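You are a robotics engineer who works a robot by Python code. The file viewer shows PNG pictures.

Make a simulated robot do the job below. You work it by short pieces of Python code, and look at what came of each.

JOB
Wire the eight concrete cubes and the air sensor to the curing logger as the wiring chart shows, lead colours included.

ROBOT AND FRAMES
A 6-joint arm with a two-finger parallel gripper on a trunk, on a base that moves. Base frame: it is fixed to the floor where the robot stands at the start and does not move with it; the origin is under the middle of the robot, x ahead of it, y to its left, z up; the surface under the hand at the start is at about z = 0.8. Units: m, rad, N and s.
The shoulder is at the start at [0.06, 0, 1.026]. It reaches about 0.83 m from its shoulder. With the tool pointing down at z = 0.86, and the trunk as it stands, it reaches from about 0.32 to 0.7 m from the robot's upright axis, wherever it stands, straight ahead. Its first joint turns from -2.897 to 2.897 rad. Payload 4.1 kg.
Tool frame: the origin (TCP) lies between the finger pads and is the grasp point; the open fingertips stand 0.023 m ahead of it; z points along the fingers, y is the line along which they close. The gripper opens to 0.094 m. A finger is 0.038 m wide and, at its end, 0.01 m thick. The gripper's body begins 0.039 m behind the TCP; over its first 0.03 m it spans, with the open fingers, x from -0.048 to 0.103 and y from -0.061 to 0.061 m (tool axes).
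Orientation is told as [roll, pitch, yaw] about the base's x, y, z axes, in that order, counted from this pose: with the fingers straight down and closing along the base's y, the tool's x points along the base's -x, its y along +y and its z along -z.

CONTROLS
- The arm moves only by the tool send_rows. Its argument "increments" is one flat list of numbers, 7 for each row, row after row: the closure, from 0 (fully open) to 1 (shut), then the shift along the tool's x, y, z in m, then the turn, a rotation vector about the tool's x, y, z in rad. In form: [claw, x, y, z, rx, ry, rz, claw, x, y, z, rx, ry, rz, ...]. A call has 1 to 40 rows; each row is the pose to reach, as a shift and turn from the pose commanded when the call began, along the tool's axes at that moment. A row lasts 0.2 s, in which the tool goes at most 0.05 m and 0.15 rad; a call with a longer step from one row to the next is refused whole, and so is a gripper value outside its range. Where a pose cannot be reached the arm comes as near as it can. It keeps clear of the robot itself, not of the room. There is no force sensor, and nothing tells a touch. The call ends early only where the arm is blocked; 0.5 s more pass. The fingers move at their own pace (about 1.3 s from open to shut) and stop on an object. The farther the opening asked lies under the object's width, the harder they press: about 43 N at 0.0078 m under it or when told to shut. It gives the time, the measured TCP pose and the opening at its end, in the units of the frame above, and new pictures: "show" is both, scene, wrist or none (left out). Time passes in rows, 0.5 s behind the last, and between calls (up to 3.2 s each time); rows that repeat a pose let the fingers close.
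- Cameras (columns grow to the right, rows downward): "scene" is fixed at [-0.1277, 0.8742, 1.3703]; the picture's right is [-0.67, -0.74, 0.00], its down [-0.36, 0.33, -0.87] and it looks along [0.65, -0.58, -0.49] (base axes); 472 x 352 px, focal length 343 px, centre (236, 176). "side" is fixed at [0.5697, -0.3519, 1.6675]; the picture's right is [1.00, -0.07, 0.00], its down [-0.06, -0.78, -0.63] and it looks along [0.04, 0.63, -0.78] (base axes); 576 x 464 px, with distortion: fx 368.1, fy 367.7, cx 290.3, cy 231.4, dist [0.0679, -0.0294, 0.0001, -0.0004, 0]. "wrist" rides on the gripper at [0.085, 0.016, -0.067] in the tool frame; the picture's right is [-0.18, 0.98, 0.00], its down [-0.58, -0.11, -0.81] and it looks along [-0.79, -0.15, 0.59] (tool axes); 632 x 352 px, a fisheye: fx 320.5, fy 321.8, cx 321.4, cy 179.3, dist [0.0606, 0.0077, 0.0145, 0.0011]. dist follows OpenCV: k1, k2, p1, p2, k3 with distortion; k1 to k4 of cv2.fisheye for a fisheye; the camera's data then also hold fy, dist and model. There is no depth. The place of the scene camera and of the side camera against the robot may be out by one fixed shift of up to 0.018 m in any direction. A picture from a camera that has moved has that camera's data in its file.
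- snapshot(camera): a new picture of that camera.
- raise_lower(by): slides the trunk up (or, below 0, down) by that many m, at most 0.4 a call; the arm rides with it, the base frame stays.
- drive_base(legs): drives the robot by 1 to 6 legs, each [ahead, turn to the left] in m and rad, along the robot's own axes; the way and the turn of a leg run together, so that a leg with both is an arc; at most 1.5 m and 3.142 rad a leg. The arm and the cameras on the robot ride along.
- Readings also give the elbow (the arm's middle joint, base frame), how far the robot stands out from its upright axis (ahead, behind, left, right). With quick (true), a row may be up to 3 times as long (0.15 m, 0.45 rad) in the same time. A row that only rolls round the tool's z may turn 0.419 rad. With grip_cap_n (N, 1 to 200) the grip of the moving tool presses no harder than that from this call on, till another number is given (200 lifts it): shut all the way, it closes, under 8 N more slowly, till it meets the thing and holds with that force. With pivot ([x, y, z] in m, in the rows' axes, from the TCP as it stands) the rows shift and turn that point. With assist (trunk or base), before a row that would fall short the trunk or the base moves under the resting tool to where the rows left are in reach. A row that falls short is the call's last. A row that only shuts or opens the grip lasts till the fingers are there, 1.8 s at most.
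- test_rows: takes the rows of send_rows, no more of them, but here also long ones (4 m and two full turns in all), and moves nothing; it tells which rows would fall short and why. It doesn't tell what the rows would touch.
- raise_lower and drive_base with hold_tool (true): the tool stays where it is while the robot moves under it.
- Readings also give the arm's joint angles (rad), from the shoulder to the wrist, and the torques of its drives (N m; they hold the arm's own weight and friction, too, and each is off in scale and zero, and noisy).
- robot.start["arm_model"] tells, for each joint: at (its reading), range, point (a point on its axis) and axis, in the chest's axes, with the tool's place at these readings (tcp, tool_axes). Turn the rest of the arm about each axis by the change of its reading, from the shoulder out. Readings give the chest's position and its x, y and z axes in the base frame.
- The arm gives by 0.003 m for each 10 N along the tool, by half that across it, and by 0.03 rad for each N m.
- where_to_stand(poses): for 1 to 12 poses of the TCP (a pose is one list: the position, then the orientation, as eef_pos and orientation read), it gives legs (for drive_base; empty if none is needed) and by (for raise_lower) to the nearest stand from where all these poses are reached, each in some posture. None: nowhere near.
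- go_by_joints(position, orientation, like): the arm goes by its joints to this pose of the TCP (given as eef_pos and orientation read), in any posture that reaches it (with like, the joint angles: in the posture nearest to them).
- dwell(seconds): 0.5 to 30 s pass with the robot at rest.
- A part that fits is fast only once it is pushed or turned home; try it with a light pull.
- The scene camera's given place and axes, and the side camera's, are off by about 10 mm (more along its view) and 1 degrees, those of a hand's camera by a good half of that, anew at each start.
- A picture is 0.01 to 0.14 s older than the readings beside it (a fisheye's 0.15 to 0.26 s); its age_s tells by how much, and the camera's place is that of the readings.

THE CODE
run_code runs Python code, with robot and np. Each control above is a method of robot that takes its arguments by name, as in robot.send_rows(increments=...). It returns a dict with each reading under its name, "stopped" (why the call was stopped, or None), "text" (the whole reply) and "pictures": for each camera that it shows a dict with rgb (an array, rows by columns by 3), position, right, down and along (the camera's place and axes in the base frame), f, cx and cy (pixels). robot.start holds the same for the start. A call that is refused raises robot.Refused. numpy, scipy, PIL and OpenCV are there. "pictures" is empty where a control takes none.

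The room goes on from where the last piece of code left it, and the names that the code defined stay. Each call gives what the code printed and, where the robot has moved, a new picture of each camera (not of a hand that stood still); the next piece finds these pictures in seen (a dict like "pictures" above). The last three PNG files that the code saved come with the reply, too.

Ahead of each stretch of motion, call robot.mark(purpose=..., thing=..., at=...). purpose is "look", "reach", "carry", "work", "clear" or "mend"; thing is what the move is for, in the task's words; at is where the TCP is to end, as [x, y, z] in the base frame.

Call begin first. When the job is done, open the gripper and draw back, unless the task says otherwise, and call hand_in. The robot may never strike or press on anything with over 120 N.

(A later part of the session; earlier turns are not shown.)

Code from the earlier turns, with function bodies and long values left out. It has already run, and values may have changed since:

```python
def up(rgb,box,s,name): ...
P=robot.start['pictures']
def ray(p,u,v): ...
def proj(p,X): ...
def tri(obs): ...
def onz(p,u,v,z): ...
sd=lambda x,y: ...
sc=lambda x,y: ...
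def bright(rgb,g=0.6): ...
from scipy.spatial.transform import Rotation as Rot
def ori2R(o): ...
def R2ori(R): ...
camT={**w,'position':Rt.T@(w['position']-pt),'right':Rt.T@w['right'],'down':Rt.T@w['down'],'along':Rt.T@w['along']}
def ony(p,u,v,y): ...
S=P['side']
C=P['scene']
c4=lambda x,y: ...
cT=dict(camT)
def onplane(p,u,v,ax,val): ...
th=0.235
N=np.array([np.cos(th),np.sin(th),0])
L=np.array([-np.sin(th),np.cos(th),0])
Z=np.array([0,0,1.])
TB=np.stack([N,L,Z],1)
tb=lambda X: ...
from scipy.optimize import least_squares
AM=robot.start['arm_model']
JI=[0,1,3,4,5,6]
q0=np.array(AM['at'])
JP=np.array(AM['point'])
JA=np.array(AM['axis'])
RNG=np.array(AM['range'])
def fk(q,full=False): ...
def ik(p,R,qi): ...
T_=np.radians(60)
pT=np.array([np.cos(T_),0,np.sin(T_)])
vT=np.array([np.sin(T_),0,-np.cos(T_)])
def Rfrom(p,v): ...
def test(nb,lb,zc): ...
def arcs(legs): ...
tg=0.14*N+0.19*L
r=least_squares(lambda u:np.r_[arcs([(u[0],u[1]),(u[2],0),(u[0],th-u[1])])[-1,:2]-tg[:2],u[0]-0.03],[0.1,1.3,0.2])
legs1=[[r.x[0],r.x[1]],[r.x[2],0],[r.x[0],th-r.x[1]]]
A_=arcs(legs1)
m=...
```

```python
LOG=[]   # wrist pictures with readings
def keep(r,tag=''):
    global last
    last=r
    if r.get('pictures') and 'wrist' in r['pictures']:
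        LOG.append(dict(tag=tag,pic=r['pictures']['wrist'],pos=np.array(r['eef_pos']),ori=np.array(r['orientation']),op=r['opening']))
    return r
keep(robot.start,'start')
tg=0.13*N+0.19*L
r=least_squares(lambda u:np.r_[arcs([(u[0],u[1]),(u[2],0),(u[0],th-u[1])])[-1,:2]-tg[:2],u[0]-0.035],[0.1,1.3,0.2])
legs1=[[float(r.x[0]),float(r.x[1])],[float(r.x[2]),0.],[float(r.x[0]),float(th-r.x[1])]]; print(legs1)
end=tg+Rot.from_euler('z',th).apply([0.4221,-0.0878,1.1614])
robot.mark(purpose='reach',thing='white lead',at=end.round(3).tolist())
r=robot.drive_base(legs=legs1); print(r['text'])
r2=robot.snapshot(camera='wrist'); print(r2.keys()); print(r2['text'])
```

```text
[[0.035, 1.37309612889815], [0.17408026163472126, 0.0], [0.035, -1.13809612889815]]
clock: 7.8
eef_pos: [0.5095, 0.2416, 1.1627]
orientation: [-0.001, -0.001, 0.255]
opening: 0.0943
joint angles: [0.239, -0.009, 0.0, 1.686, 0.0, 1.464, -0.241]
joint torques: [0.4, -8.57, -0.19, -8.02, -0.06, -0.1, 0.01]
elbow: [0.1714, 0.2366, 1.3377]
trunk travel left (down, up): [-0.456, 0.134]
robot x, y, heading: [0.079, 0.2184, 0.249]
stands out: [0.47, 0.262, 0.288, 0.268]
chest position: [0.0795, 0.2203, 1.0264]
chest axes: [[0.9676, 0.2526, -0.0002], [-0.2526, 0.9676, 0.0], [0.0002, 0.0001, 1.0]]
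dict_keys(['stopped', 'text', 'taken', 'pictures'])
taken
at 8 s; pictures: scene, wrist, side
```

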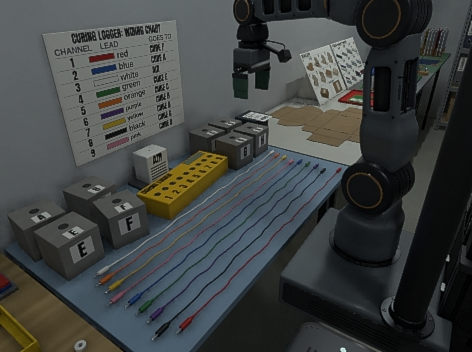

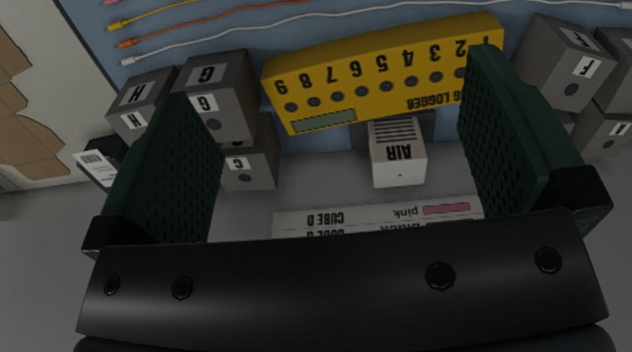

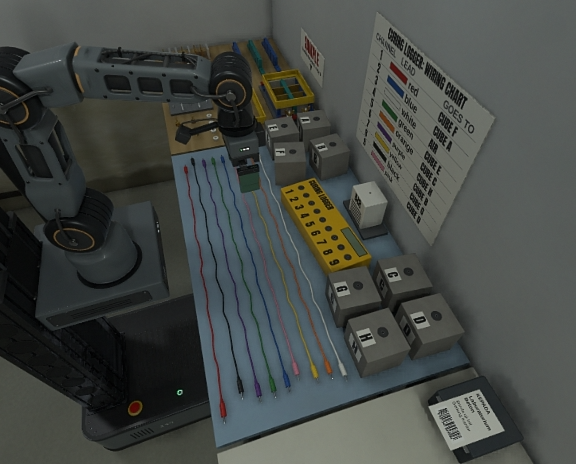

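```python
LOG.append(dict(tag='stand',pic=r2['pictures']['wrist'],pos=np.array(r['eef_pos']),ori=np.array(r['orientation']),op=r['opening'])); last=r
for e in LOG+[dict(pic=seen['wrist'],pos=LOG[-1]['pos'],ori=LOG[-1]['ori'])]:
    w=e['pic'];Rt=ori2R(e['ori']); print(w['position'],w['right'],w['along'],(Rt.T@(w['position']-e['pos'])).round(4),(Rt.T@w['right']).round(4),(Rt.T@w['along']).round(4))
W=bright(LOG[-1]['pic']['rgb'],0.6)
up(W,(90,0,370,230),4.5,'a.png'); up(W,(352,0,632,230),4.5,'b.png')
print(np.abs(seen['wrist']['rgb'].astype(float)-LOG[-1]['pic']['rgb']).mean())
```

```text
[ 0.3363 -0.0707  1.2289] [ 1.844e-01  9.828e-01 -3.000e-04] [ 0.7917 -0.1487 -0.5926] [ 0.0857  0.0172 -0.0676] [-0.1844  0.9828  0.0024] [-0.7911 -0.1499  0.5931]
[0.4245 0.2359 1.2285] [-0.0699  0.9975  0.0017] [ 0.8047  0.0575 -0.5909] [ 0.0836  0.0159 -0.0659] [-0.184   0.9829 -0.0025] [-0.7926 -0.1467  0.5918]
[0.4245 0.2359 1.2285] [-0.0699  0.9975  0.0017] [ 0.8047  0.0575 -0.5909] [ 0.0836  0.0159 -0.0659] [-0.184   0.9829 -0.0025] [-0.7926 -0.1467  0.5918]
5.451719529152283
at 8 s; pictures: a.png, b.png
```

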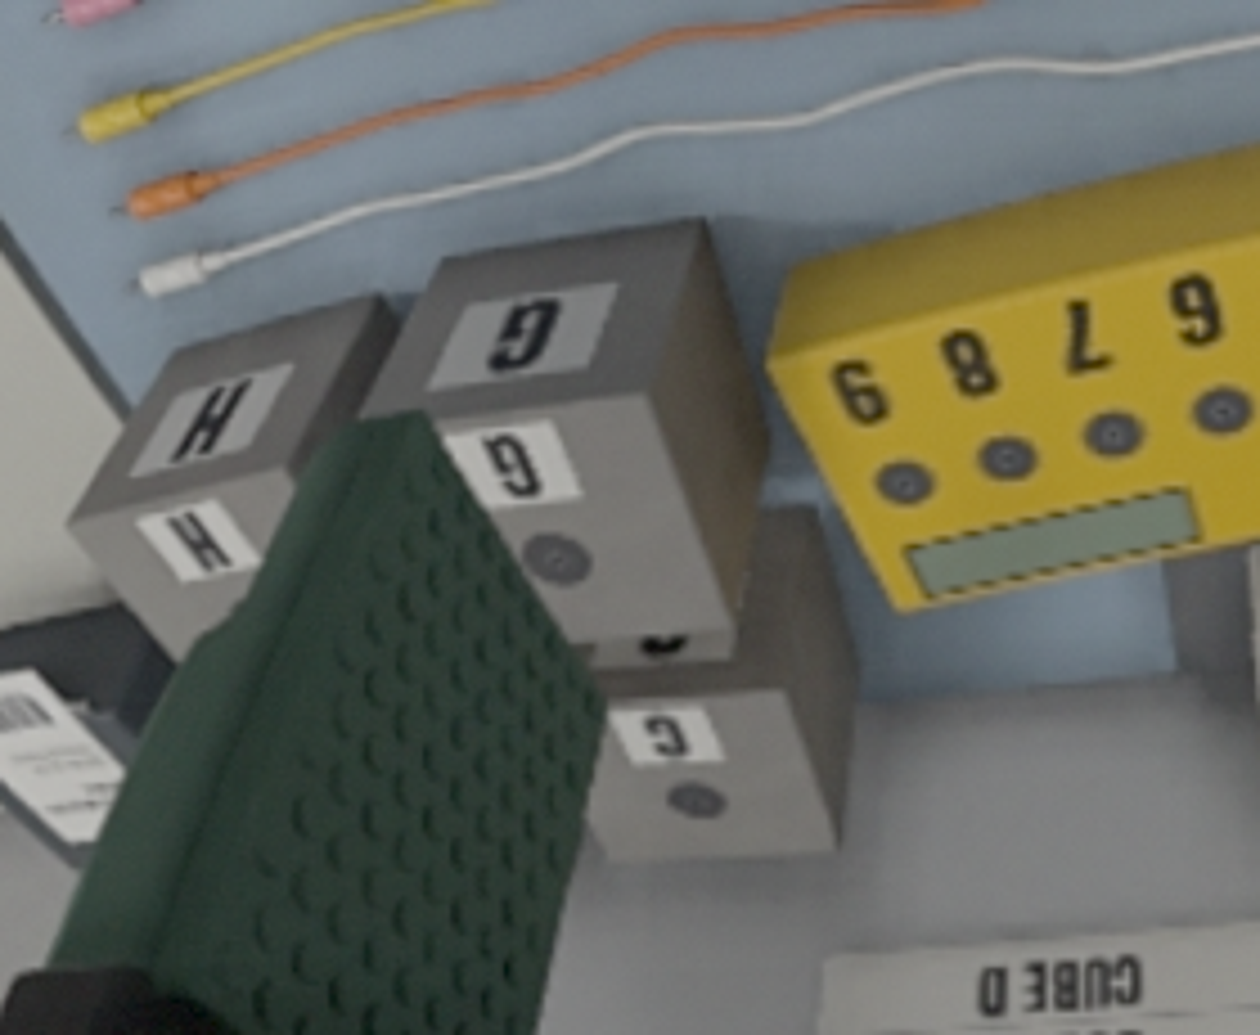

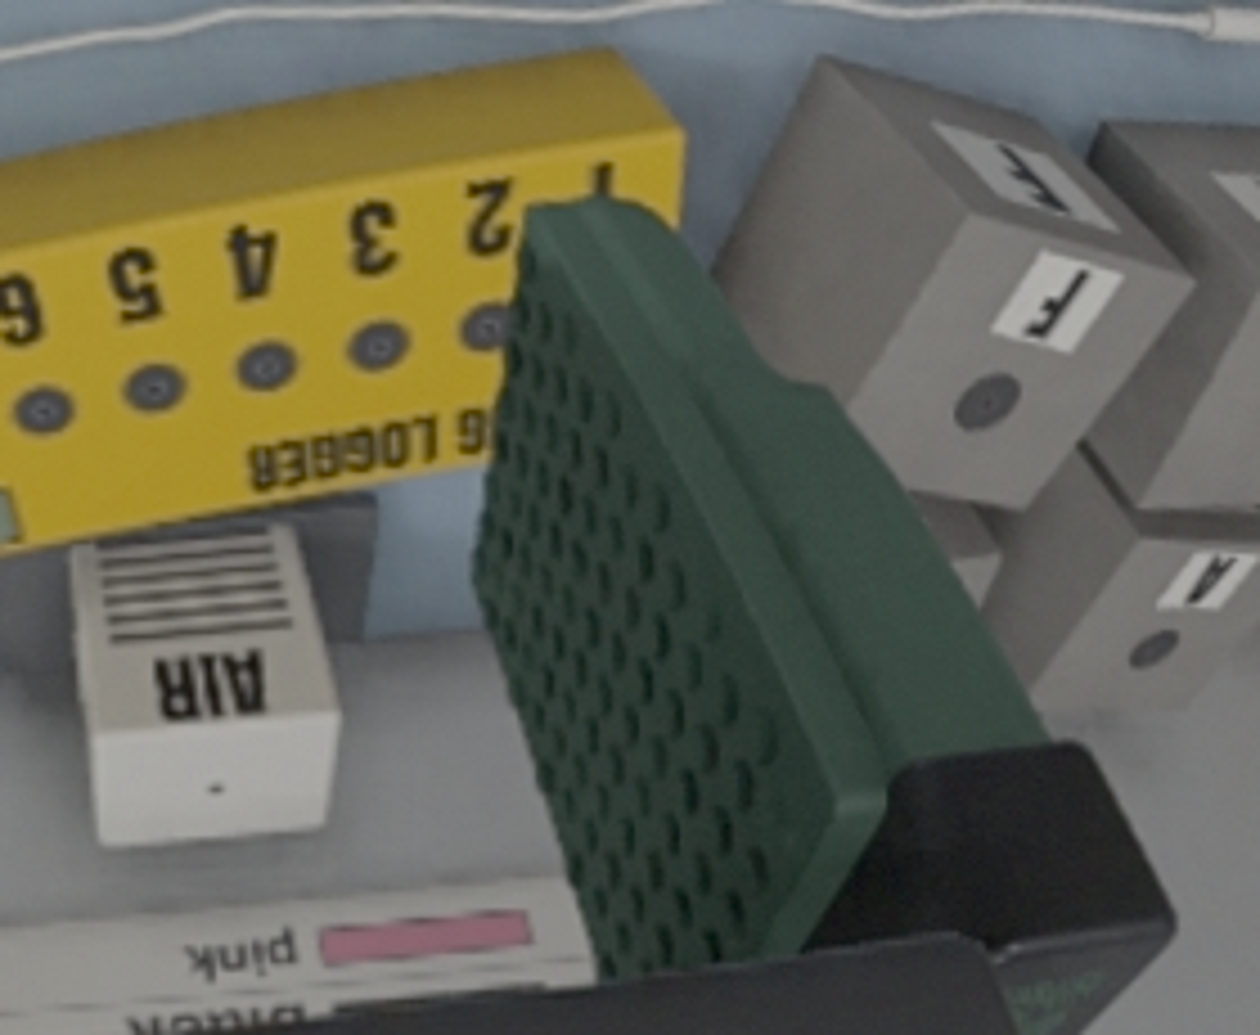

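```python
from scipy.interpolate import PchipInterpolator, CubicSpline
from scipy.spatial.transform import RotationSpline, Slerp
def camR(w): 
    M=np.stack([w['right'],w['down'],w['along']],1); U,_,V=np.linalg.svd(M); return U@V
az=np.arctan2(0.1842,0.9829); el=np.arcsin(0.5924)
al=np.array([-np.cos(el)*np.cos(az),-np.cos(el)*np.sin(az),np.sin(el)]); ri=np.array([-np.sin(az),np.cos(az),0])
RcN=np.stack([ri,np.cross(al,ri),al],1); pcN=np.array([0.085,0.016,-0.067])
def toolpose(w):   # in table axes
    R=camR(w)@RcN.T; p=np.array(w['position'])-R@pcN
    return TB.T@p,TB.T@R
cmd=list(toolpose(LOG[-1]['pic'])); cmd_claw=0.0
def chest():
    return TB.T@np.array(last['chest position']), TB.T@np.array(last['chest axes']).T
# obstacles: centre n,l, half n, half l, top, yaw
OBS={'H':(.76,-.208,.05,.05,.885,0),'G':(.755,-.08,.05,.05,.885,-.03),'D':(.895,-.208,.05,.05,.885,0),'C':(.89,-.085,.05,.05,.885,0),
     'E':(.77,.588,.05,.05,.885,0),'F':(.755,.45,.05,.05,.885,-.26),'A':(.89,.59,.05,.05,.885,0),'B':(.89,.44,.05,.05,.885,.2),
     'log':(.768,.172,.052,.175,.84,.128),'air':(.92,.186,.03,.035,.895,0),'table':(.67,.19,.3,2,.785,0),'wall':(1.07,.19,.1,2,2,0)}
def boxpts(x,y,z,n=4): return np.array([[a,b,c] for a in np.linspace(*x,n) for b in np.linspace(*y,n) for c in np.linspace(*z,n)])
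def handpts(op):
    f=[boxpts((-.019,.019),(s*op/2,s*(op/2+.010)),(.005,.023),3) for s in(-1,1)]+[boxpts((-.019,.019),(s*op/2,s*(op/2+.014)),(-.036,.005),3) for s in(-1,1)]
    b=[boxpts((-.03,.03),(-.045,.045),(-.095,-.039)),boxpts((-.048,-.03),(-.03,.03),(-.11,-.06),2),boxpts((.068,.103),(-.005,.035),(-.09,-.05),2)]
    b+=[np.array([[.047*np.cos(a),.047*np.sin(a),z] for a in np.arange(0,6.28,.5) for z in(-.11,-.14)])]
    b+=[np.array([[.06*np.cos(a)*np.cos(e),.06*np.sin(a)*np.cos(e),-.177+.06*np.sin(e)] for a in np.arange(0,6.28,.5) for e in(-.7,0,.7)])]
    return np.vstack(f),np.vstack(b)
def clear(p,R,op):
    out={}
    for part,X in zip(('fing','body'),handpts(op)):
        X=X@R.T+p
        for k,(n,l,hn,hl,top,y) in OBS.items():
            d=X[:,:2]-[n,l]; c,s=np.cos(y),np.sin(y)
            q=np.stack([abs(d[:,0]*c+d[:,1]*s)-hn,abs(-d[:,0]*s+d[:,1]*c)-hl,X[:,2]-top],1)
            out[part+'-'+k]=float((np.linalg.norm(np.maximum(q,0),axis=1)+np.minimum(q.max(1),0)).min())
    return out
def plan(keys,vmax=0.04,wmax=0.125,ramp=3,ref=np.zeros(3),ramp_end=None):
    """smooth path from the commanded pose through keys [(p,R)]; ref: tool point whose path is splined"""
    K=[tuple(cmd)]+list(keys); Pp=np.array([p+R@ref for p,R in K]); Rs=Rot.from_matrix([R for p,R in K])
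    d=[max(np.linalg.norm(Pp[i+1]-Pp[i])/vmax,(Rs[i+1]*Rs[i].inv()).magnitude()/wmax,1e-3) for i in range(len(K)-1)]
    s=np.r_[0,np.cumsum(d)]; fp=PchipInterpolator(s,Pp)
    if len(K)>2:
        rv=(Rs*Rs[0].inv()).as_rotvec(); fr0=PchipInterpolator(s,rv); fr=lambda u:Rot.from_rotvec(fr0(u))*Rs[0]
    else: fr=Slerp(s,Rs)
    u=np.linspace(0,s[-1],400); RR=fr(u); PP=fp(u)-RR.apply(ref)
    c=np.r_[0,np.cumsum(np.maximum(np.linalg.norm(np.diff(PP,axis=0),axis=1)/vmax,(RR[1:]*RR[:-1].inv()).magnitude()/wmax)+1e-9)]
    re=ramp if ramp_end is None else ramp_end
    n=1
    while True:
        v=np.array([min(1,(i+1)/(ramp+1),(n-i)/(re+1)) for i in range(n)])
        if v.sum()>=c[-1]-1e-6: break
        n+=1
    uu=np.clip(np.interp(np.cumsum(v)/v.sum()*c[-1],c,u),0,s[-1]); RR=fr(uu); PP=fp(uu)-RR.apply(ref)
    return [(PP[i],RR[i].as_matrix()) for i in range(n)]
def rows(path,claw):
    cl=np.broadcast_to(claw,(len(path),)); out=[]
    for (p,R),c in zip(path,cl):
        out+=[float(c)]+list(map(float,cmd[1].T@(p-cmd[0])))+list(map(float,Rot.from_matrix(cmd[1].T@R).as_rotvec()))
    return out
def check(path,op=0.03,show=True):
    cp,cR=chest(); q=np.array(last['joint angles'])[JI]; Q=[q]; em=0; mn={}
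    for p,R in path:
        q,e=ik(cR.T@(p-cp),cR.T@R,q); Q.append(q); em=max(em,e)
        for k,v in clear(p,R,op).items(): mn[k]=min(mn.get(k,9),v)
    Q=np.array(Q)
    if show: print(len(path),'rows; ik err %.4f'%em,'max dq',abs(np.diff(Q,axis=0)).max(0).round(2),'q5 min %.2f'%Q[:,4].min(),'q end',q.round(2),{k:round(v,4) for k,v in mn.items() if v<0.025})
    return Q,mn
def snap(n=4,cam='wrist'):
    ps=[robot.snapshot(camera=cam)['pictures'][cam] for _ in range(n)]
    p=dict(ps[-1]); p['rgb']=np.mean([q['rgb'] for q in ps],0); return p
def run(path,claw,tag='',pic=True,**kw):
    global cmd,cmd_claw,last
    r=robot.send_rows(increments=rows(path,claw),**kw); last=r
    cmd=[path[-1][0].copy(),path[-1][1].copy()]; cmd_claw=float(np.broadcast_to(claw,(len(path),))[-1])
    if r['stopped']: print('STOPPED',r['stopped'],r['text'])
    if pic:
        w=snap(); LOG.append(dict(tag=tag,pic=w,pos=np.array(r['eef_pos']),ori=np.array(r['orientation']),op=r['opening'],cmd=(cmd[0].copy(),cmd[1].copy()),tq=np.array(r['joint torques']),q=np.array(r['joint angles'])))
        p,R=toolpose(w)
        print(tag,'#%d'%(len(LOG)-1),'t',r['clock'],'tcp',p.round(4),'minus cmd mm',((p-cmd[0])*1e3).round(1),'rot mrad',(Rot.from_matrix(R@cmd[1].T).as_rotvec()*1e3).round(1),'read-cam mm',((tb(r['eef_pos'])-p)*1e3).round(1),'op',r['opening'],'chest z',r['chest position'][2])
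    return r
def mark(purpose,thing,p): robot.mark(purpose=purpose,thing=thing,at=[round(float(x),4) for x in TB@p])
GC=0.016*pT-0.0225*vT
def pickR(ang): return Rfrom(np.array([np.cos(ang),np.sin(ang),0.]),Z)   # ang: direction of the pin
Rp=pickR(np.radians(-90+22))
path=plan([(np.array([0.655,-0.215,0.791+0.15])-Rp@GC,Rp)])
check(path,0.035); print(robot.test_rows(increments=rows(path,0.66))['text'])
```

```text
20 rows; ik err 0.0000 max dq [0.04 0.04 0.01 0.17 0.08 0.1 ] q5 min 0.55 q end [ 0.58  0.62  1.73 -1.82  0.55 -0.93] {}
every row is in reach
at 8 s; pictures: scene, wrist, side
```

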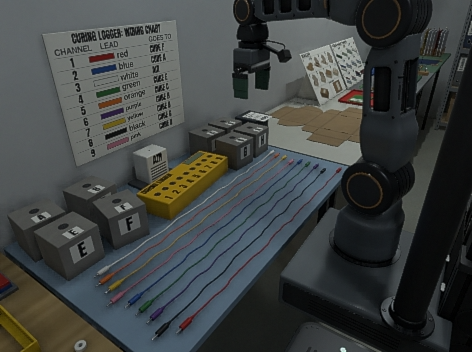

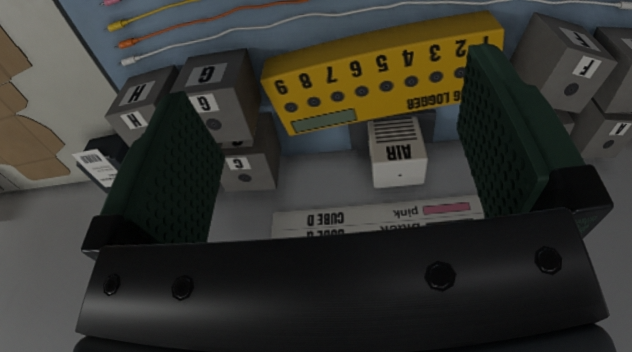

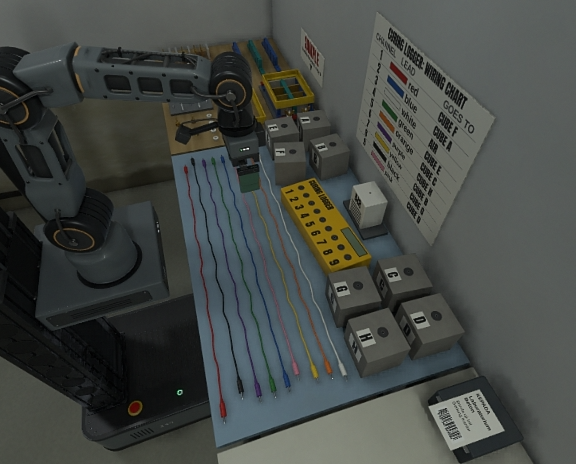

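```python
SIDE0=snap(12,'side'); SCENE0=snap(12,'scene'); LOG[-1]['pic']=snap(8)
mark('reach','white lead, right plug',path[-1][0])
k=9
pa=plan([path[k]],ramp=2); run(pa,np.linspace(0.03,0.3,len(pa)),'mid')
pb=plan([path[-1]],ramp=2); run(pb,np.linspace(0.35,0.64,len(pb)),'above white R')
def u8(x): return np.clip(x,0,255).astype(np.uint8)
def save(i,name,box=(0,0,632,352),s=2,g=0.65): up(bright(np.clip(LOG[i]['pic']['rgb'],0,255),g),box,s,name)
save(-2,'a.png'); save(-1,'b.png')
```

```text
mid #2 t 10.6 tcp [ 0.5996 -0.0422  1.0624] minus cmd mm [-1.5 -0.3 -0.2] rot mrad [-1.4 -1.4  1.6] read-cam mm [-0.9  0.3  1.3] op 0.0656 chest z 1.0264
above white R #3 t 13.4 tcp [ 0.6491 -0.2005  0.9636] minus cmd mm [ 0.1 -0.4  0.1] rot mrad [4.3 0.7 1.5] read-cam mm [-0.6 -0.7  0.3] op 0.039 chest z 1.0264
at 13 s; pictures: scene, wrist, side, a.png, b.png
```

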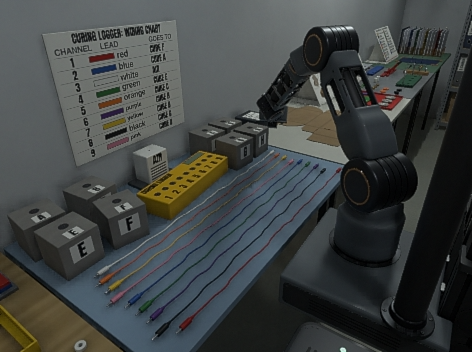

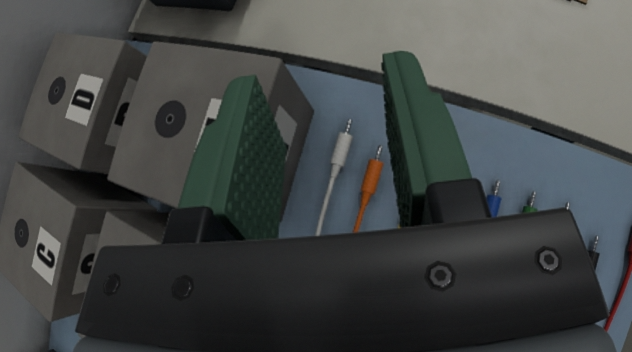

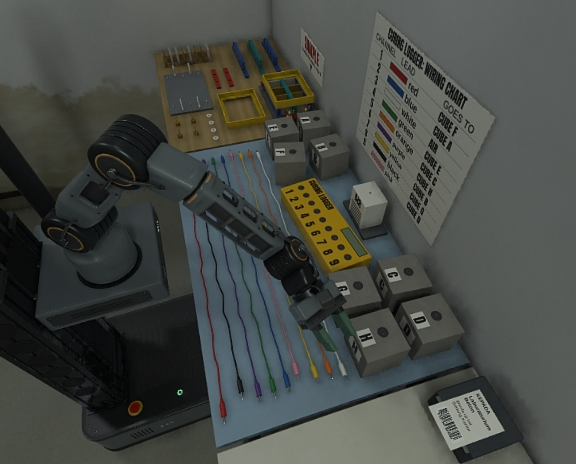

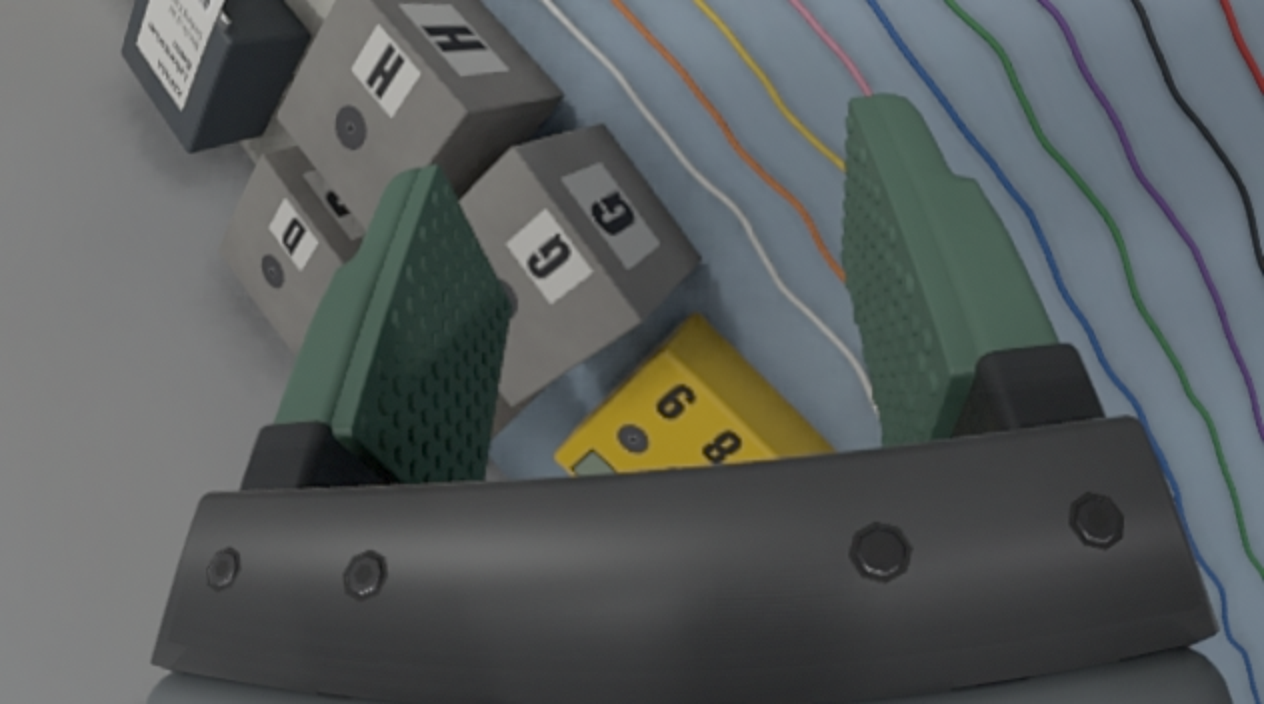

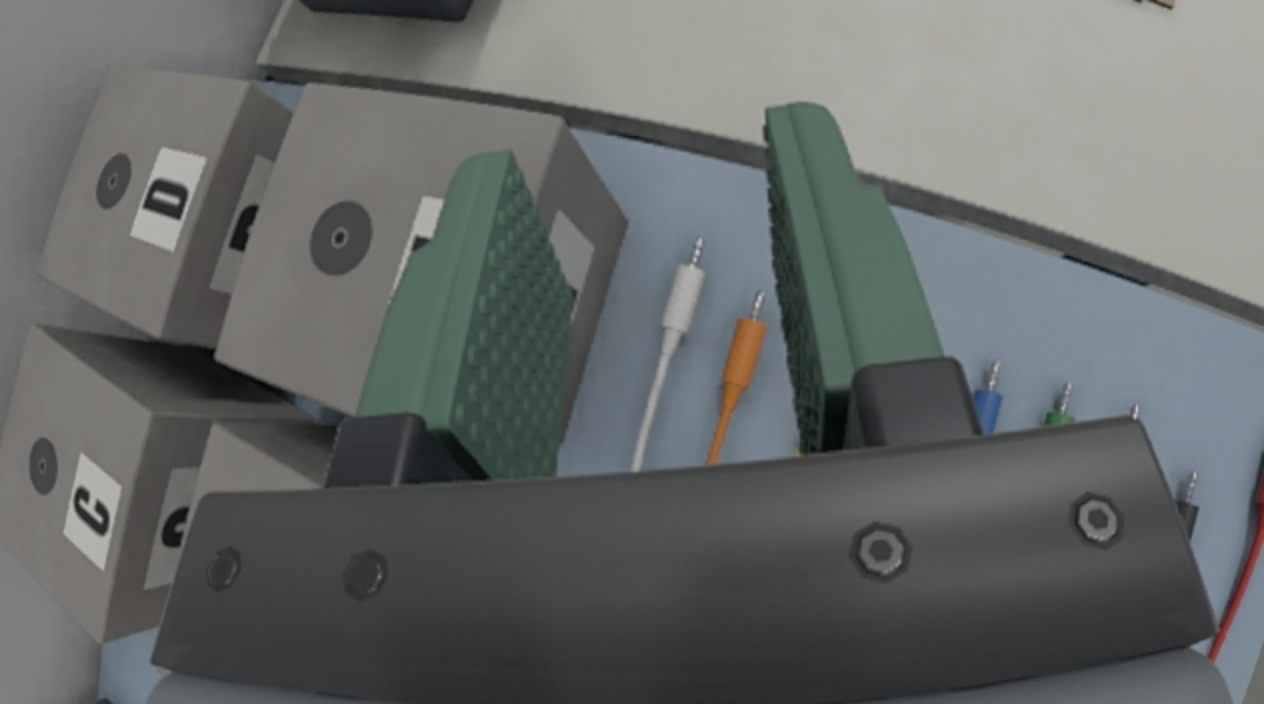

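```python
from scipy.ndimage import map_coordinates, gaussian_filter
def rays_cam(uv,w=P['wrist']):
    uv=np.atleast_2d(uv); x=(uv[:,0]-w['cx'])/w['f']; y=(uv[:,1]-w['cy'])/w['fy']; k=w['dist']; td=np.hypot(x,y); t=td.copy()
    for _ in range(8):
        t=t-(t*(1+k[0]*t**2+k[1]*t**4+k[2]*t**6+k[3]*t**8)-td)/(1+3*k[0]*t**2+5*k[1]*t**4+7*k[2]*t**6+9*k[3]*t**8)
    s=np.sin(t)/np.maximum(td,1e-9); return np.stack([x*s,y*s,np.cos(t)],1)
def proj_cam(c,w=P['wrist']):
    k=w['dist']; r=np.hypot(c[:,0],c[:,1]); t=np.arctan2(r,c[:,2]); td=t*(1+k[0]*t**2+k[1]*t**4+k[2]*t**6+k[3]*t**8)/np.maximum(r,1e-12)
    return np.stack([w['cx']+w['f']*c[:,0]*td,w['cy']+w['fy']*c[:,1]*td],1)
MNT=np.r_[0.0722,0.01135,-0.062,0,0,0]
def campose(pR,m=None):
    m=MNT if m is None else m; p,R=pR
    return p+R@m[:3], R@Rot.from_rotvec(m[3:6]).as_matrix()@RcN
def TP(i): return toolpose(LOG[i]['pic'])
def pj(i,X,m=None):
    c,R=campose(TP(i),m); return proj_cam((np.atleast_2d(X)-c)@R)
def pjT(X,m=None):
    c,R=campose((np.zeros(3),np.eye(3)),m); return proj_cam((np.atleast_2d(X)-c)@R)
def bp(i,uv,z,m=None):
    c,R=campose(TP(i),m); d=rays_cam(uv)@R.T; return c+d*((z-c[2])/d[:,2:3])
def tri2(obs,m=None):
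    A=np.zeros((3,3));b=np.zeros(3);Rr=[]
    for i,uv in obs:
        o,R=campose(TP(i),m); d=R@rays_cam(uv)[0]; M=np.eye(3)-np.outer(d,d); A+=M;b+=M@o;Rr.append((o,M))
    X=np.linalg.solve(A,b); return X,[round(float(np.linalg.norm(M@(X-o)))*1e3,1) for o,M in Rr]
f0=lambda x,y:(300+x/4-.5,y/4-.5); f1a=lambda x,y:(90+x/4.5-.5,y/4.5-.5); f1b=lambda x,y:(352+x/4.5-.5,y/4.5-.5); f2=lambda x,y:(x/2-.5,y/2-.5)
SOBS={'H':[(0,f0(414,687)),(2,f2(351,127)),(3,f2(341,238))],'D':[(0,f0(469,832)),(2,f2(273,271)),(3,f2(114,181))],'C':[(1,f1a(696,800)),(3,f2(43,466))],
 '9':[(1,f1a(904,483)),(2,f2(633,438))],'6':[(0,f0(1128,437)),(1,f1a(1221,411))],'5':[(0,f0(1201,410)),(1,f1b(155,388))],'4':[(0,f0(1273,385)),(1,f1b(267,365))],'7':[(0,f0(1055,462)),(1,f1a(1113,435))],
 '8':[(1,f1a(1007,458))],'3':[(1,f1b(379,346))],'G':[(1,f1a(557,559))],'F':[(1,f1b(987,402))],'A':[(1,f1b(1154,648))]}
for k,o in SOBS.items():
    if len(o)>1: X,e=tri2(o); print(k,X.round(4),e)
print('air',tri2([(0,f0(1204,687)),(1,f1b(215,789))]))
save(3,'a.png',(100,60,400,260),4.5); save(2,'b.png',(100,0,400,250),4); save(3,'c.png',(300,90,400,210),9)
```

```text
H [ 0.7598 -0.2034  0.8998] [3.3, 0.2, 3.1]
D [ 0.8884 -0.2031  0.8986] [3.8, 0.1, 3.8]
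C [ 0.9018 -0.0824  0.8889] [0.5, 0.5]
9 [0.7938 0.0259 0.845 ] [1.7, 1.7]
6 [0.7682 0.1356 0.862 ] [0.7, 0.7]
5 [0.7638 0.1716 0.8618] [0.9, 0.9]
4 [0.7584 0.2066 0.8629] [0.8, 0.8]
7 [0.7732 0.1008 0.8611] [0.8, 0.8]
air (array([0.90702087, 0.1847256 , 0.91342594]), [0.3, 0.3])
at 13 s; pictures: a.png, b.png, c.png
```

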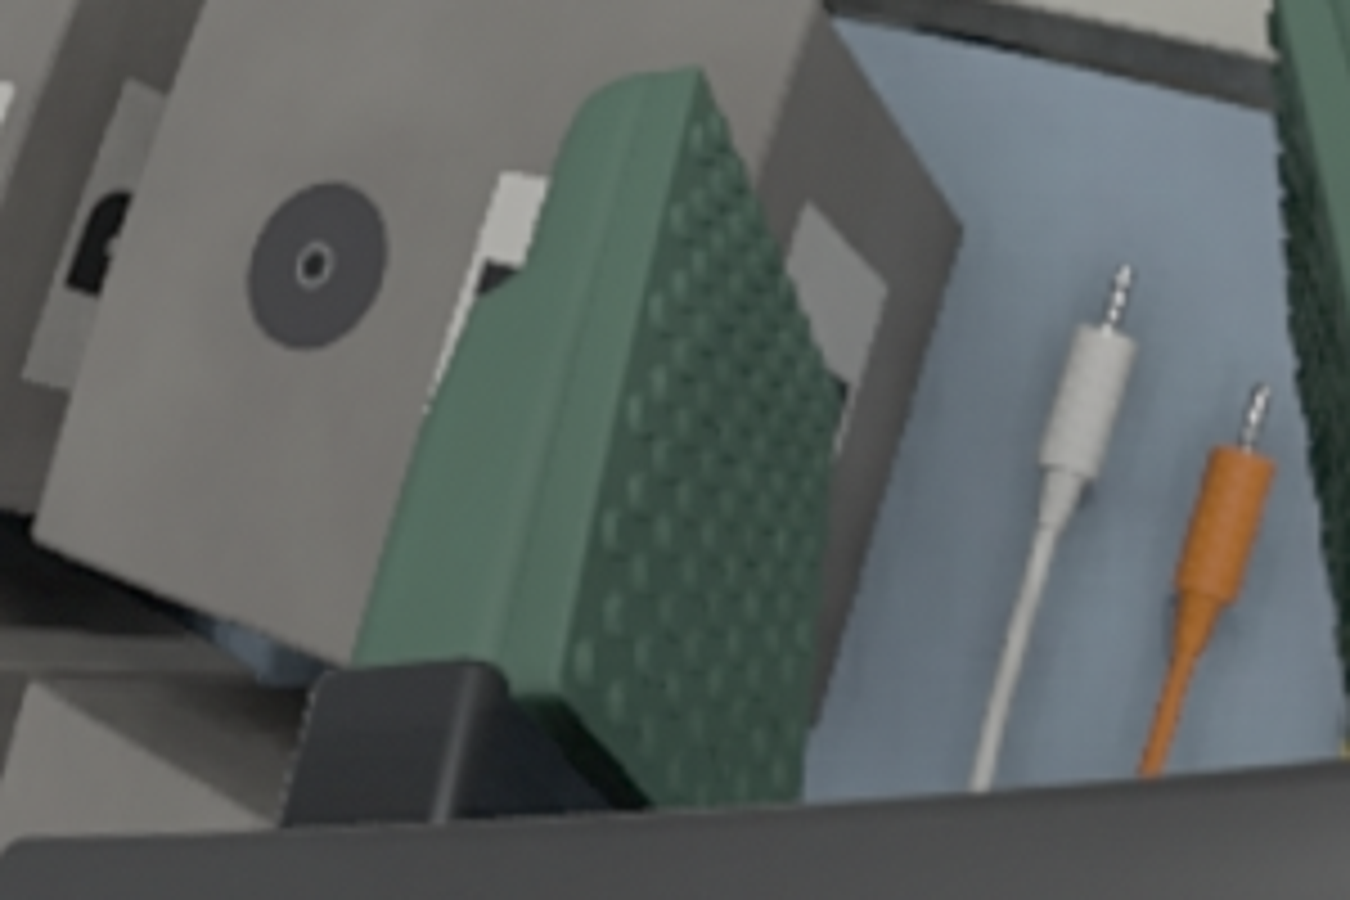

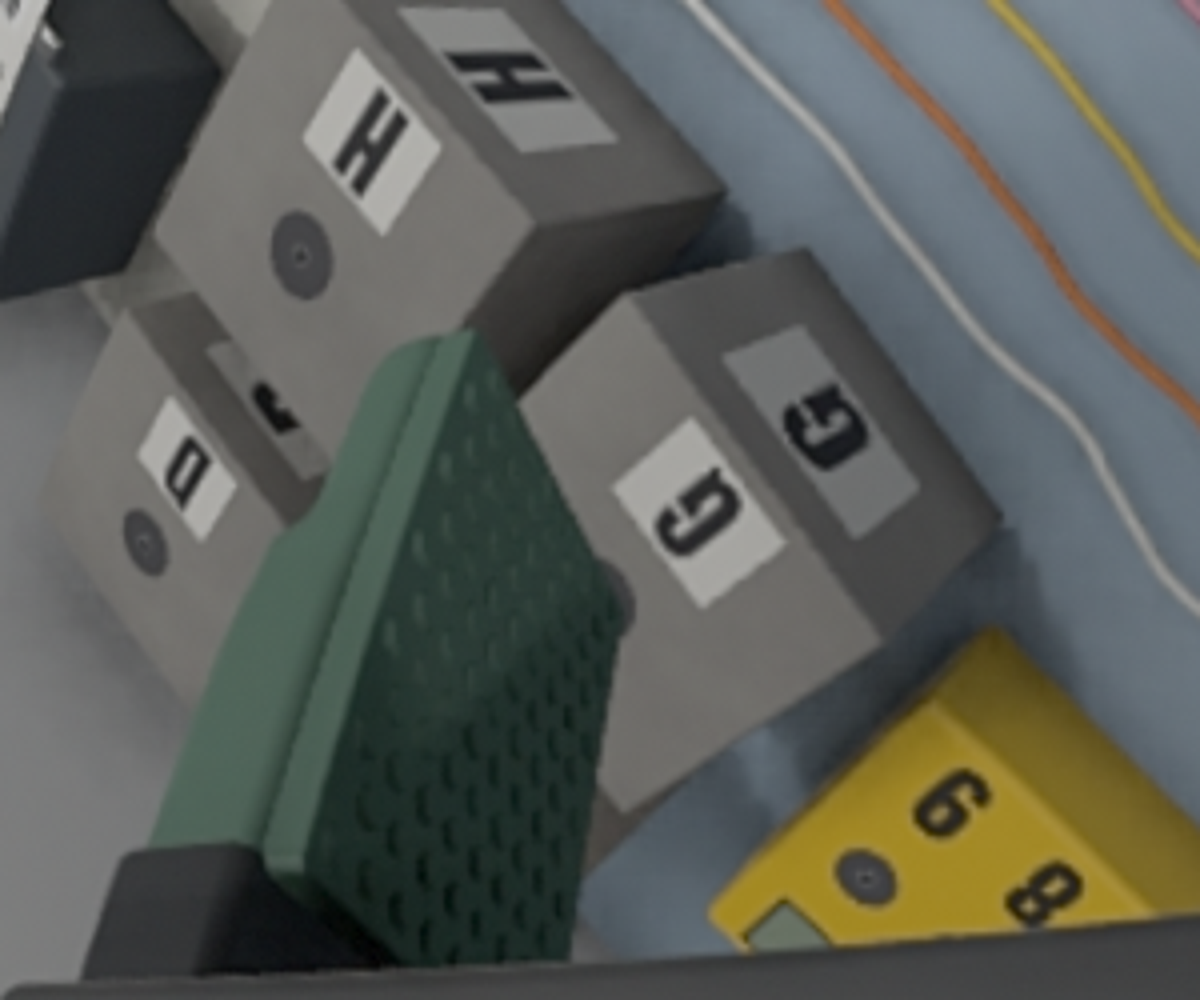

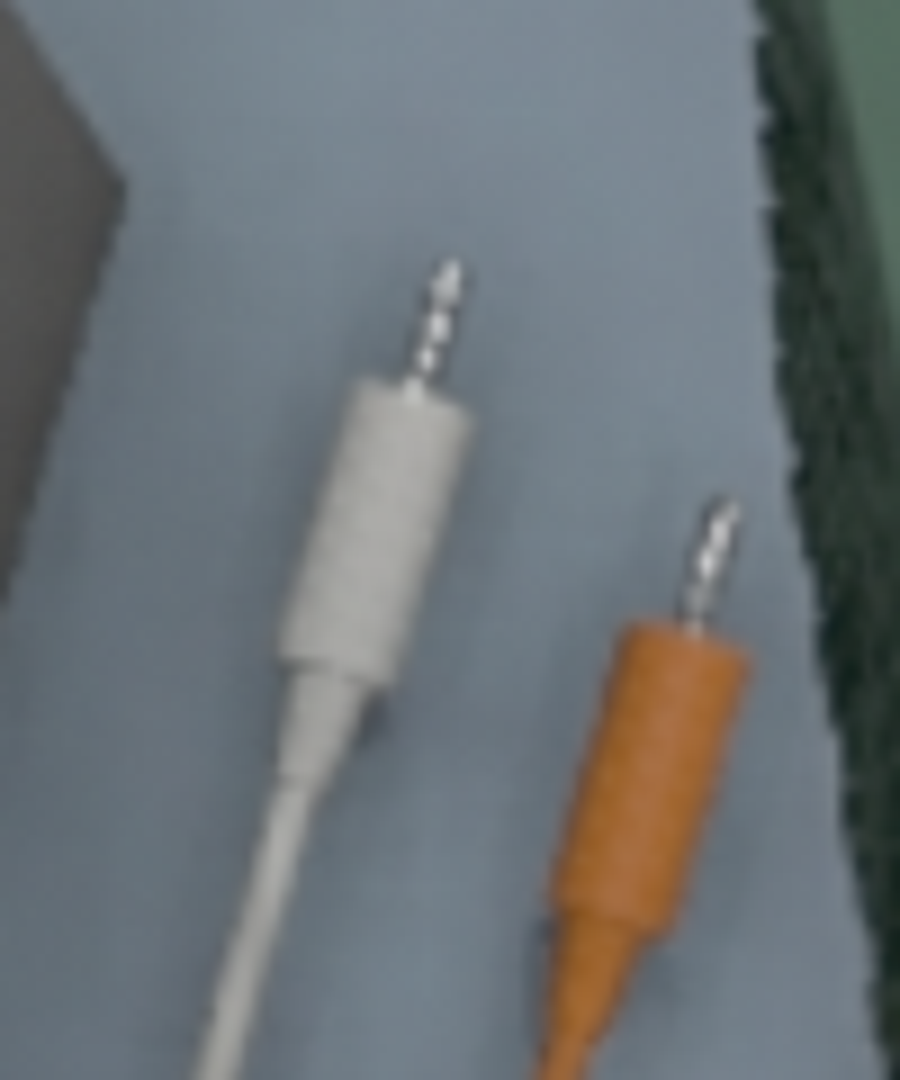

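```python
def gray(i): return LOG[i]['pic']['rgb'].astype(float).mean(2)
def contour(i,X,r,win=2.5,n=64,m=None,it=2,minc=4,chan=None):
    """edge points of the dark socket disc round X (table axes)"""
    g=gray(i) if chan is None else LOG[i]['pic']['rgb'].astype(float)@np.array(chan); X=np.array(X,float)
    a=np.arange(n)*2*np.pi/n; U=np.stack([np.cos(a),np.sin(a),0*a],1)
    for _ in range(it):
        e=pj(i,X+r*U,m); t=np.roll(e,-1,0)-np.roll(e,1,0); nn=np.stack([t[:,1],-t[:,0]],1); nn/=np.linalg.norm(nn,axis=1)[:,None]
        nn*=np.sign(((e-e.mean(0))*nn).sum(1))[:,None]
        s=np.arange(-win,win+.01,.1); pts=[]
        for k in range(n):
            q=e[k]+s[:,None]*nn[k]
            if q.min()<1 or q[:,0].max()>630 or q[:,1].max()>350: continue
            v=map_coordinates(g,[q[:,1],q[:,0]],order=1); d=np.gradient(gaussian_filter(v,5,mode='nearest'))*10; j=d.argmax()
            if 2<j<len(s)-3 and d[j]>minc:
                o=0.5*(d[j-1]-d[j+1])/(d[j-1]-2*d[j]+d[j+1]); pts.append(e[k]+(s[j]+o*.1)*nn[k])
        pts=np.array(pts); B=bp(i,pts,X[2],m)[:,:2]
        f=least_squares(lambda u:(np.linalg.norm(B-u[:2],axis=1)-u[2])*1e3,np.r_[X[:2],r],loss='cauchy',f_scale=0.15,x_scale=1e-3)
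        X[:2]=f.x[:2]; r=f.x[2]
    ok=abs(f.fun)<max(0.3,2.5*np.median(abs(f.fun)))
    return pts[ok],X,r
grp=lambda k:'log' if k.isdigit() else ('air' if k=='air' else 'cube')
SC={}
for k,o in SOBS.items():
    for i,uv in o:
        z=0.85 if k.isdigit() else 0.893
        pts,X,r=contour(i,bp(i,uv,z)[0],0.0095 if k.isdigit() else .0105,win=2.2,minc=2); SC[(k,i)]=pts; print(k,i,len(pts),X.round(4),round(r*1e3,2))
g2=lambda x,y:(100+x/4-.5,y/4-.5); g3=lambda x,y:(100+x/4.5-.5,60+y/4.5-.5); g3c=lambda x,y:(300+x/9-.5,90+y/9-.5)
PTS={'Htfl':[(0,f0(497,566)),(2,g2(533,222)),(1,f1a(285,470))],'Hbfl':[(0,f0(460,403)),(2,g2(724,192)),(1,f1a(380,293))],'Hbfr':[(0,f0(245,464)),(3,g3(962,230)),(1,f1a(175,350))],
'Htfr':[(0,f0(258,625)),(3,f2(562,120)),(1,f1a(70,522))],'Gtfl':[(1,f1a(645,393)),(2,g2(882,640))],'Gbfl':[(1,f1a(705,217)),(2,g2(1001,518))],'Gbfr':[(0,f0(518,372)),(1,f1a(443,258)),(2,g2(806,248))],
'D1':[(2,g2(170,398)),(3,f2(206,157)),(0,f0(415,785))],'D2':[(2,g2(237,484)),(3,f2(176,252)),(0,f0(492,770))],'D3':[(2,g2(204,543)),(3,f2(131,238)),(0,f0(497,803))],'D4':[(2,g2(137,455)),(3,f2(162,148)),(0,f0(424,818))],
'G2':[(1,f1a(552,420)),(2,g2(785,541))],'G3':[(1,f1a(582,497)),(2,g2(704,608))],
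'Gf1':[(1,f1a(480,297)),(2,g2(803,325))],'Gf2':[(1,f1a(619,283)),(2,g2(920,487))],'Gf3':[(1,f1a(587,372)),(2,g2(858,540))],'Gf4':[(1,f1a(427,389)),(2,g2(722,355))],
'H1':[(0,f0(340,622)),(2,g2(358,47)),(1,f1a(137,515))],'H2':[(0,f0(428,598)),(2,g2(441,147)),(1,f1a(222,500))],'H3':[(0,f0(442,645)),(2,g2(383,236))],'H4':[(0,f0(358,667)),(2,g2(303,140)),(1,f1a(182,582)),(3,g3(501,171))],
'C1':[(1,f1a(608,711)),(3,f2(120,485))],'C2':[(1,f1a(706,706)),(3,f2(105,570))],'C3':[(1,f1a(724,761)),(3,f2(65,527))],'C4':[(1,f1a(633,766)),(3,f2(80,455))],
'whF':[(0,f0(247,412)),(1,f1a(143,283)),(3,g3c(412,395))],'orF':[(0,f0(260,347)),(1,f1a(133,205)),(3,g3c(686,638))],'airh':[(0,f0(1204,687)),(1,f1b(215,789))]}
fa=lambda x,y:(60+x/5-.5,70+y/5-.5); fb=lambda x,y:(430+x/5-.5,30+y/5-.5)
FING=[(0,1,-1,fa(620,107)),(0,-1,-1,fa(823,432)),(0,1,1,fb(195,80)),(0,-1,1,fb(137,490)),(1,1,-1,g2(470,329)),(1,-1,-1,g2(622,612)),(1,1,1,f2(849,101)),(1,-1,1,f2(843,262)),(2,1,-1,g3(698,68)),(2,-1,-1,g3(841,400)),(2,1,1,f2(766,111))]
def BA(sp=0.0004,sr=0.001,sf=1.5,show=True,loose0=True):
    pics=sorted({i for k,i in SC}|{i for o in PTS.values() for i,_ in o}); socks=sorted({k for k,i in SC}); pn=list(PTS)
    tp={i:TP(i) for i in pics}; gs=['log','cube','air']
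    x0=[*MNT]+[0]*6*len(pics); iS=len(x0); z0={'log':.85,'cube':.893,'air':.905}
    for k in socks:
        i=[i for kk,i in SC if kk==k][0]; x0+=list(bp(i,SC[(k,i)],z0[grp(k)]).mean(0)[:2])
    iG=len(x0); x0+=[.85,.893,.905,.0095,.0105,.0105,0]; iP=len(x0)
    for k in pn: x0+=list(tri2(PTS[k])[0])
    iF=len(x0); x0+=[0.018,0.0656,0.036]
    RS={k:rays_cam(v) for k,v in SC.items()}; RS2={k:(rays_cam(v+[.5,0]),rays_cam(v+[0,.5])) for k,v in SC.items()}
    def res(x,det=False):
        cp={}; out={}
        for j,i in enumerate(pics):
            d=x[6+6*j:12+6*j]; p,R=tp[i]; cp[i]=campose((p+d[:3],Rot.from_rotvec(d[3:]).as_matrix()@R),x[:6]); f=8 if (i==0 and loose0) else 1
            out['pose%d'%i]=np.r_[d[:3]/sp/f,d[3:]/sr/f]
        for (k,i),d in RS.items():
            c,R=cp[i]; g=gs.index(grp(k)); z=x[iG+g]; X=x[iS+2*socks.index(k):][:2]
            def rad(d):
                d=d@R.T; return np.linalg.norm((c+d*((z-c[2])/d[:,2:3]))[:,:2]-X,axis=1)
            r=rad(d); gr=2*np.hypot(rad(RS2[(k,i)][0])-r,rad(RS2[(k,i)][1])-r)
            out['s%s_%d'%(k,i)]=((r-x[iG+3+g])/gr-x[iG+6])/0.25*np.sqrt(min(1,10/len(d)))
        for j,k in enumerate(pn):
            X=x[iP+3*j:iP+3*j+3]; out[k]=np.concatenate([(proj_cam(((X-cp[i][0])@cp[i][1])[None])[0]-uv)/0.5 for i,uv in PTS[k]])
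        ops=[0.0943,x[iF+1],x[iF+2]]
        out['fing']=np.concatenate([(pjT([sx*x[iF],sy*ops[o]/2,0.023],x[:6])[0]-uv)/sf for o,sx,sy,uv in FING])
        out['prior']=np.r_[x[3:6]/0.015,(x[iG+2]-.905)/.1,(x[iG+5]-.0105)/.01,x[iG+6]/.2]
        return out if det else np.concatenate(list(out.values()))
    f=least_squares(res,np.array(x0,float),x_scale=1e-3,loss='soft_l1',f_scale=1.5); x=f.x
    sd_=np.sqrt(np.diag(np.linalg.pinv(f.jac.T@f.jac)))
    o=dict(m=x[:6],S={k:np.r_[x[iS+2*j:iS+2*j+2],x[iG+gs.index(grp(k))]] for j,k in enumerate(socks)},P={k:x[iP+3*j:iP+3*j+3] for j,k in enumerate(pn)},G=x[iG:iP],F=x[iF:],d={i:x[6+6*j:12+6*j] for j,i in enumerate(pics)},res=res(x,True))
    if show:
        print('mount',(x[:6]*1e3).round(2),'+-',(sd_[:6]*1e3).round(2)); print('G',o['G'].round(5),sd_[iG:iP].round(5),'F',o['F'].round(4),'cost',round(f.cost,1),len(f.fun))
        for i in pics: print(i,(o['d'][i]*1e3).round(1),end='; ')
        print(); print({k:v.round(4).tolist() for k,v in o['S'].items()})
    return o
B=BA(); print({k:v.round(4).tolist() for k,v in B['P'].items()}); print({k:round(float(np.sqrt((v**2).mean())),1) for k,v in B['res'].items()}); print(B['res']['fing'].round(1))
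```

```text
H 0 56 [ 0.7694 -0.2012  0.893 ] 11.66
H 2 59 [ 0.7664 -0.208   0.893 ] 11.94
H 3 64 [ 0.7658 -0.2073  0.893 ] 12.05
D 0 47 [ 0.9016 -0.2002  0.893 ] 11.31
D 2 63 [ 0.8968 -0.2067  0.893 ] 11.72
D 3 59 [ 0.8958 -0.2072  0.893 ] 11.85
C 1 53 [ 0.8982 -0.0801  0.893 ] 11.68
C 3 55 [ 0.8941 -0.0852  0.893 ] 11.82
9 1 51 [0.7922 0.0273 0.85  ] 10.04
9 2 58 [0.788  0.0247 0.85  ] 10.05
6 0 55 [0.782  0.1453 0.85  ] 10.05
6 1 56 [0.7788 0.1363 0.85  ] 9.99
5 0 55 [0.7775 0.1824 0.85  ] 10.15
5 1 55 [0.7744 0.1727 0.85  ] 10.09
4 0 49 [0.7732 0.2195 0.85  ] 10.08
4 1 62 [0.77   0.2093 0.85  ] 10.09
7 0 51 [0.786  0.1086 0.85  ] 9.97
7 1 49 [0.7832 0.0999 0.85  ] 9.98
8 1 59 [0.7877 0.0638 0.85  ] 10.0
3 1 59 [0.7657 0.2459 0.85  ] 10.14
G 1 51 [ 0.7652 -0.0803  0.893 ] 11.59
F 1 58 [0.7677 0.4477 0.893 ] 12.14
A 1 55 [0.9047 0.5999 0.893 ] 11.95
mount [ 72.39  12.47 -62.05   5.01  -0.16   8.34] +- [0.5  0.27 0.54 2.03 1.73 2.1 ]
G [ 0.85514  0.89576  0.905    0.01021  0.01209  0.0105  -0.18016] [1.130e-03 1.080e-03 1.000e-01 1.000e-04 8.000e-05 1.000e-02 5.121e-02] F [0.018  0.0666 0.0404] cost 66.0 1473
0 [ 1.1 -2.3 -1.3 -2.8 -1.3  2. ]; 1 [-0.6 -0.3  0.1 -3.1  0.1 -0.5]; 2 [ 0.3  0.5 -0.2  4.5  0.5 -0.6]; 3 [ 0.2 -0.1  0.1 -0.9  0.1  0.3]; 
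{'3': [0.7616, 0.2396, 0.8551], '4': [0.7656, 0.2036, 0.8551], '5': [0.7698, 0.1675, 0.8551], '6': [0.7742, 0.1316, 0.8551], '7': [0.7784, 0.0956, 0.8551], '8': [0.7827, 0.0598, 0.8551], '9': [0.787, 0.0237, 0.8551], 'A': [0.8999, 0.5856, 0.8958], 'C': [0.8948, -0.0849, 0.8958], 'D': [0.8961, -0.2071, 0.8958], 'F': [0.7653, 0.4386, 0.8958], 'G': [0.7618, -0.0839, 0.8958], 'H': [0.7653, -0.2071, 0.8958]}
{'Htfl': [0.7067, -0.1597, 0.8922], 'Hbfl': [0.7057, -0.1576, 0.7988], 'Hbfr': [0.7059, -0.2563, 0.7959], 'Htfr': [0.7081, -0.2588, 0.8891], 'Gtfl': [0.7063, -0.0312, 0.8937], 'Gbfl': [0.7078, -0.0313, 0.7947], 'Gbfr': [0.6996, -0.129, 0.7958], 'D1': [0.8433, -0.2242, 0.8942], 'D2': [0.8405, -0.1873, 0.8959], 'D3': [0.8706, -0.1874, 0.896], 'D4': [0.87, -0.2244, 0.8962], 'G2': [0.7096, -0.063, 0.8931], 'G3': [0.7371, -0.064, 0.8969], 'Gf1': [0.706, -0.1094, 0.818], 'Gf2': [0.7042, -0.0532, 0.8318], 'Gf3': [0.703, -0.0524, 0.8792], 'Gf4': [0.7, -0.1073, 0.8764], 'H1': [0.7098, -0.225, 0.8954], 'H2': [0.7111, -0.1894, 0.8947], 'H3': [0.7407, -0.1895, 0.8955], 'H4': [0.7406, -0.2253, 0.8959], 'C1': [0.8387, -0.0986, 0.8964], 'C2': [0.8425, -0.0616, 0.8945], 'C3': [0.874, -0.0662, 0.8941], 'C4': [0.8668, -0.1002, 0.8974], 'whF': [0.6718, -0.2426, 0.8037], 'orF': [0.6422, -0.2277, 0.8025], 'airh': [0.9157, 0.1805, 0.9067]}
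{'pose0': 0.4, 'pose1': 1.5, 'pose2': 2.0, 'pose3': 0.4, 'sH_0': 0.2, 'sH_2': 0.2, 'sH_3': 0.2, 'sD_0': 0.3, 'sD_2': 0.2, 'sD_3': 0.2, 'sC_1': 0.2, 'sC_3': 0.2, 's9_1': 0.2, 's9_2': 0.3, 's6_0': 0.1, 's6_1': 0.2, 's5_0': 0.2, 's5_1': 0.2, 's4_0': 0.1, 's4_1': 0.2, 's7_0': 0.2, 's7_1': 0.2, 's8_1': 0.2, 's3_1': 0.3, 'sG_1': 0.3, 'sF_1': 0.2, 'sA_1': 0.1, 'Htfl': 0.4, 'Hbfl': 0.9, 'Hbfr': 0.5, 'Htfr': 0.7, 'Gtfl': 0.1, 'Gbfl': 0.3, 'Gbfr': 0.3, 'D1': 0.4, 'D2': 0.8, 'D3': 0.8, 'D4': 0.6, 'G2': 0.2, 'G3': 0.3, 'Gf1': 0.1, 'Gf2': 0.3, 'Gf3': 1.3, 'Gf4': 0.3, 'H1': 0.9, 'H2': 1.1, 'H3': 0.4, 'H4': 0.4, 'C1': 1.2, 'C2': 0.2, 'C3': 0.1, 'C4': 0.1, 'whF': 0.7, 'orF': 0.6, 'airh': 0.2, 'fing': 0.4, 'prior': 0.5}
[-0.   0.   0.3  0.5 -0.2  0.  -0.4 -0.1  1.2  0.5 -0.  -0.2  0.5 -0.5
  0.3  0.4  0.4  0.1 -0.5 -0.4 -0.  -0.6]
at 13 s; pictures: none, as the robot has not moved
```

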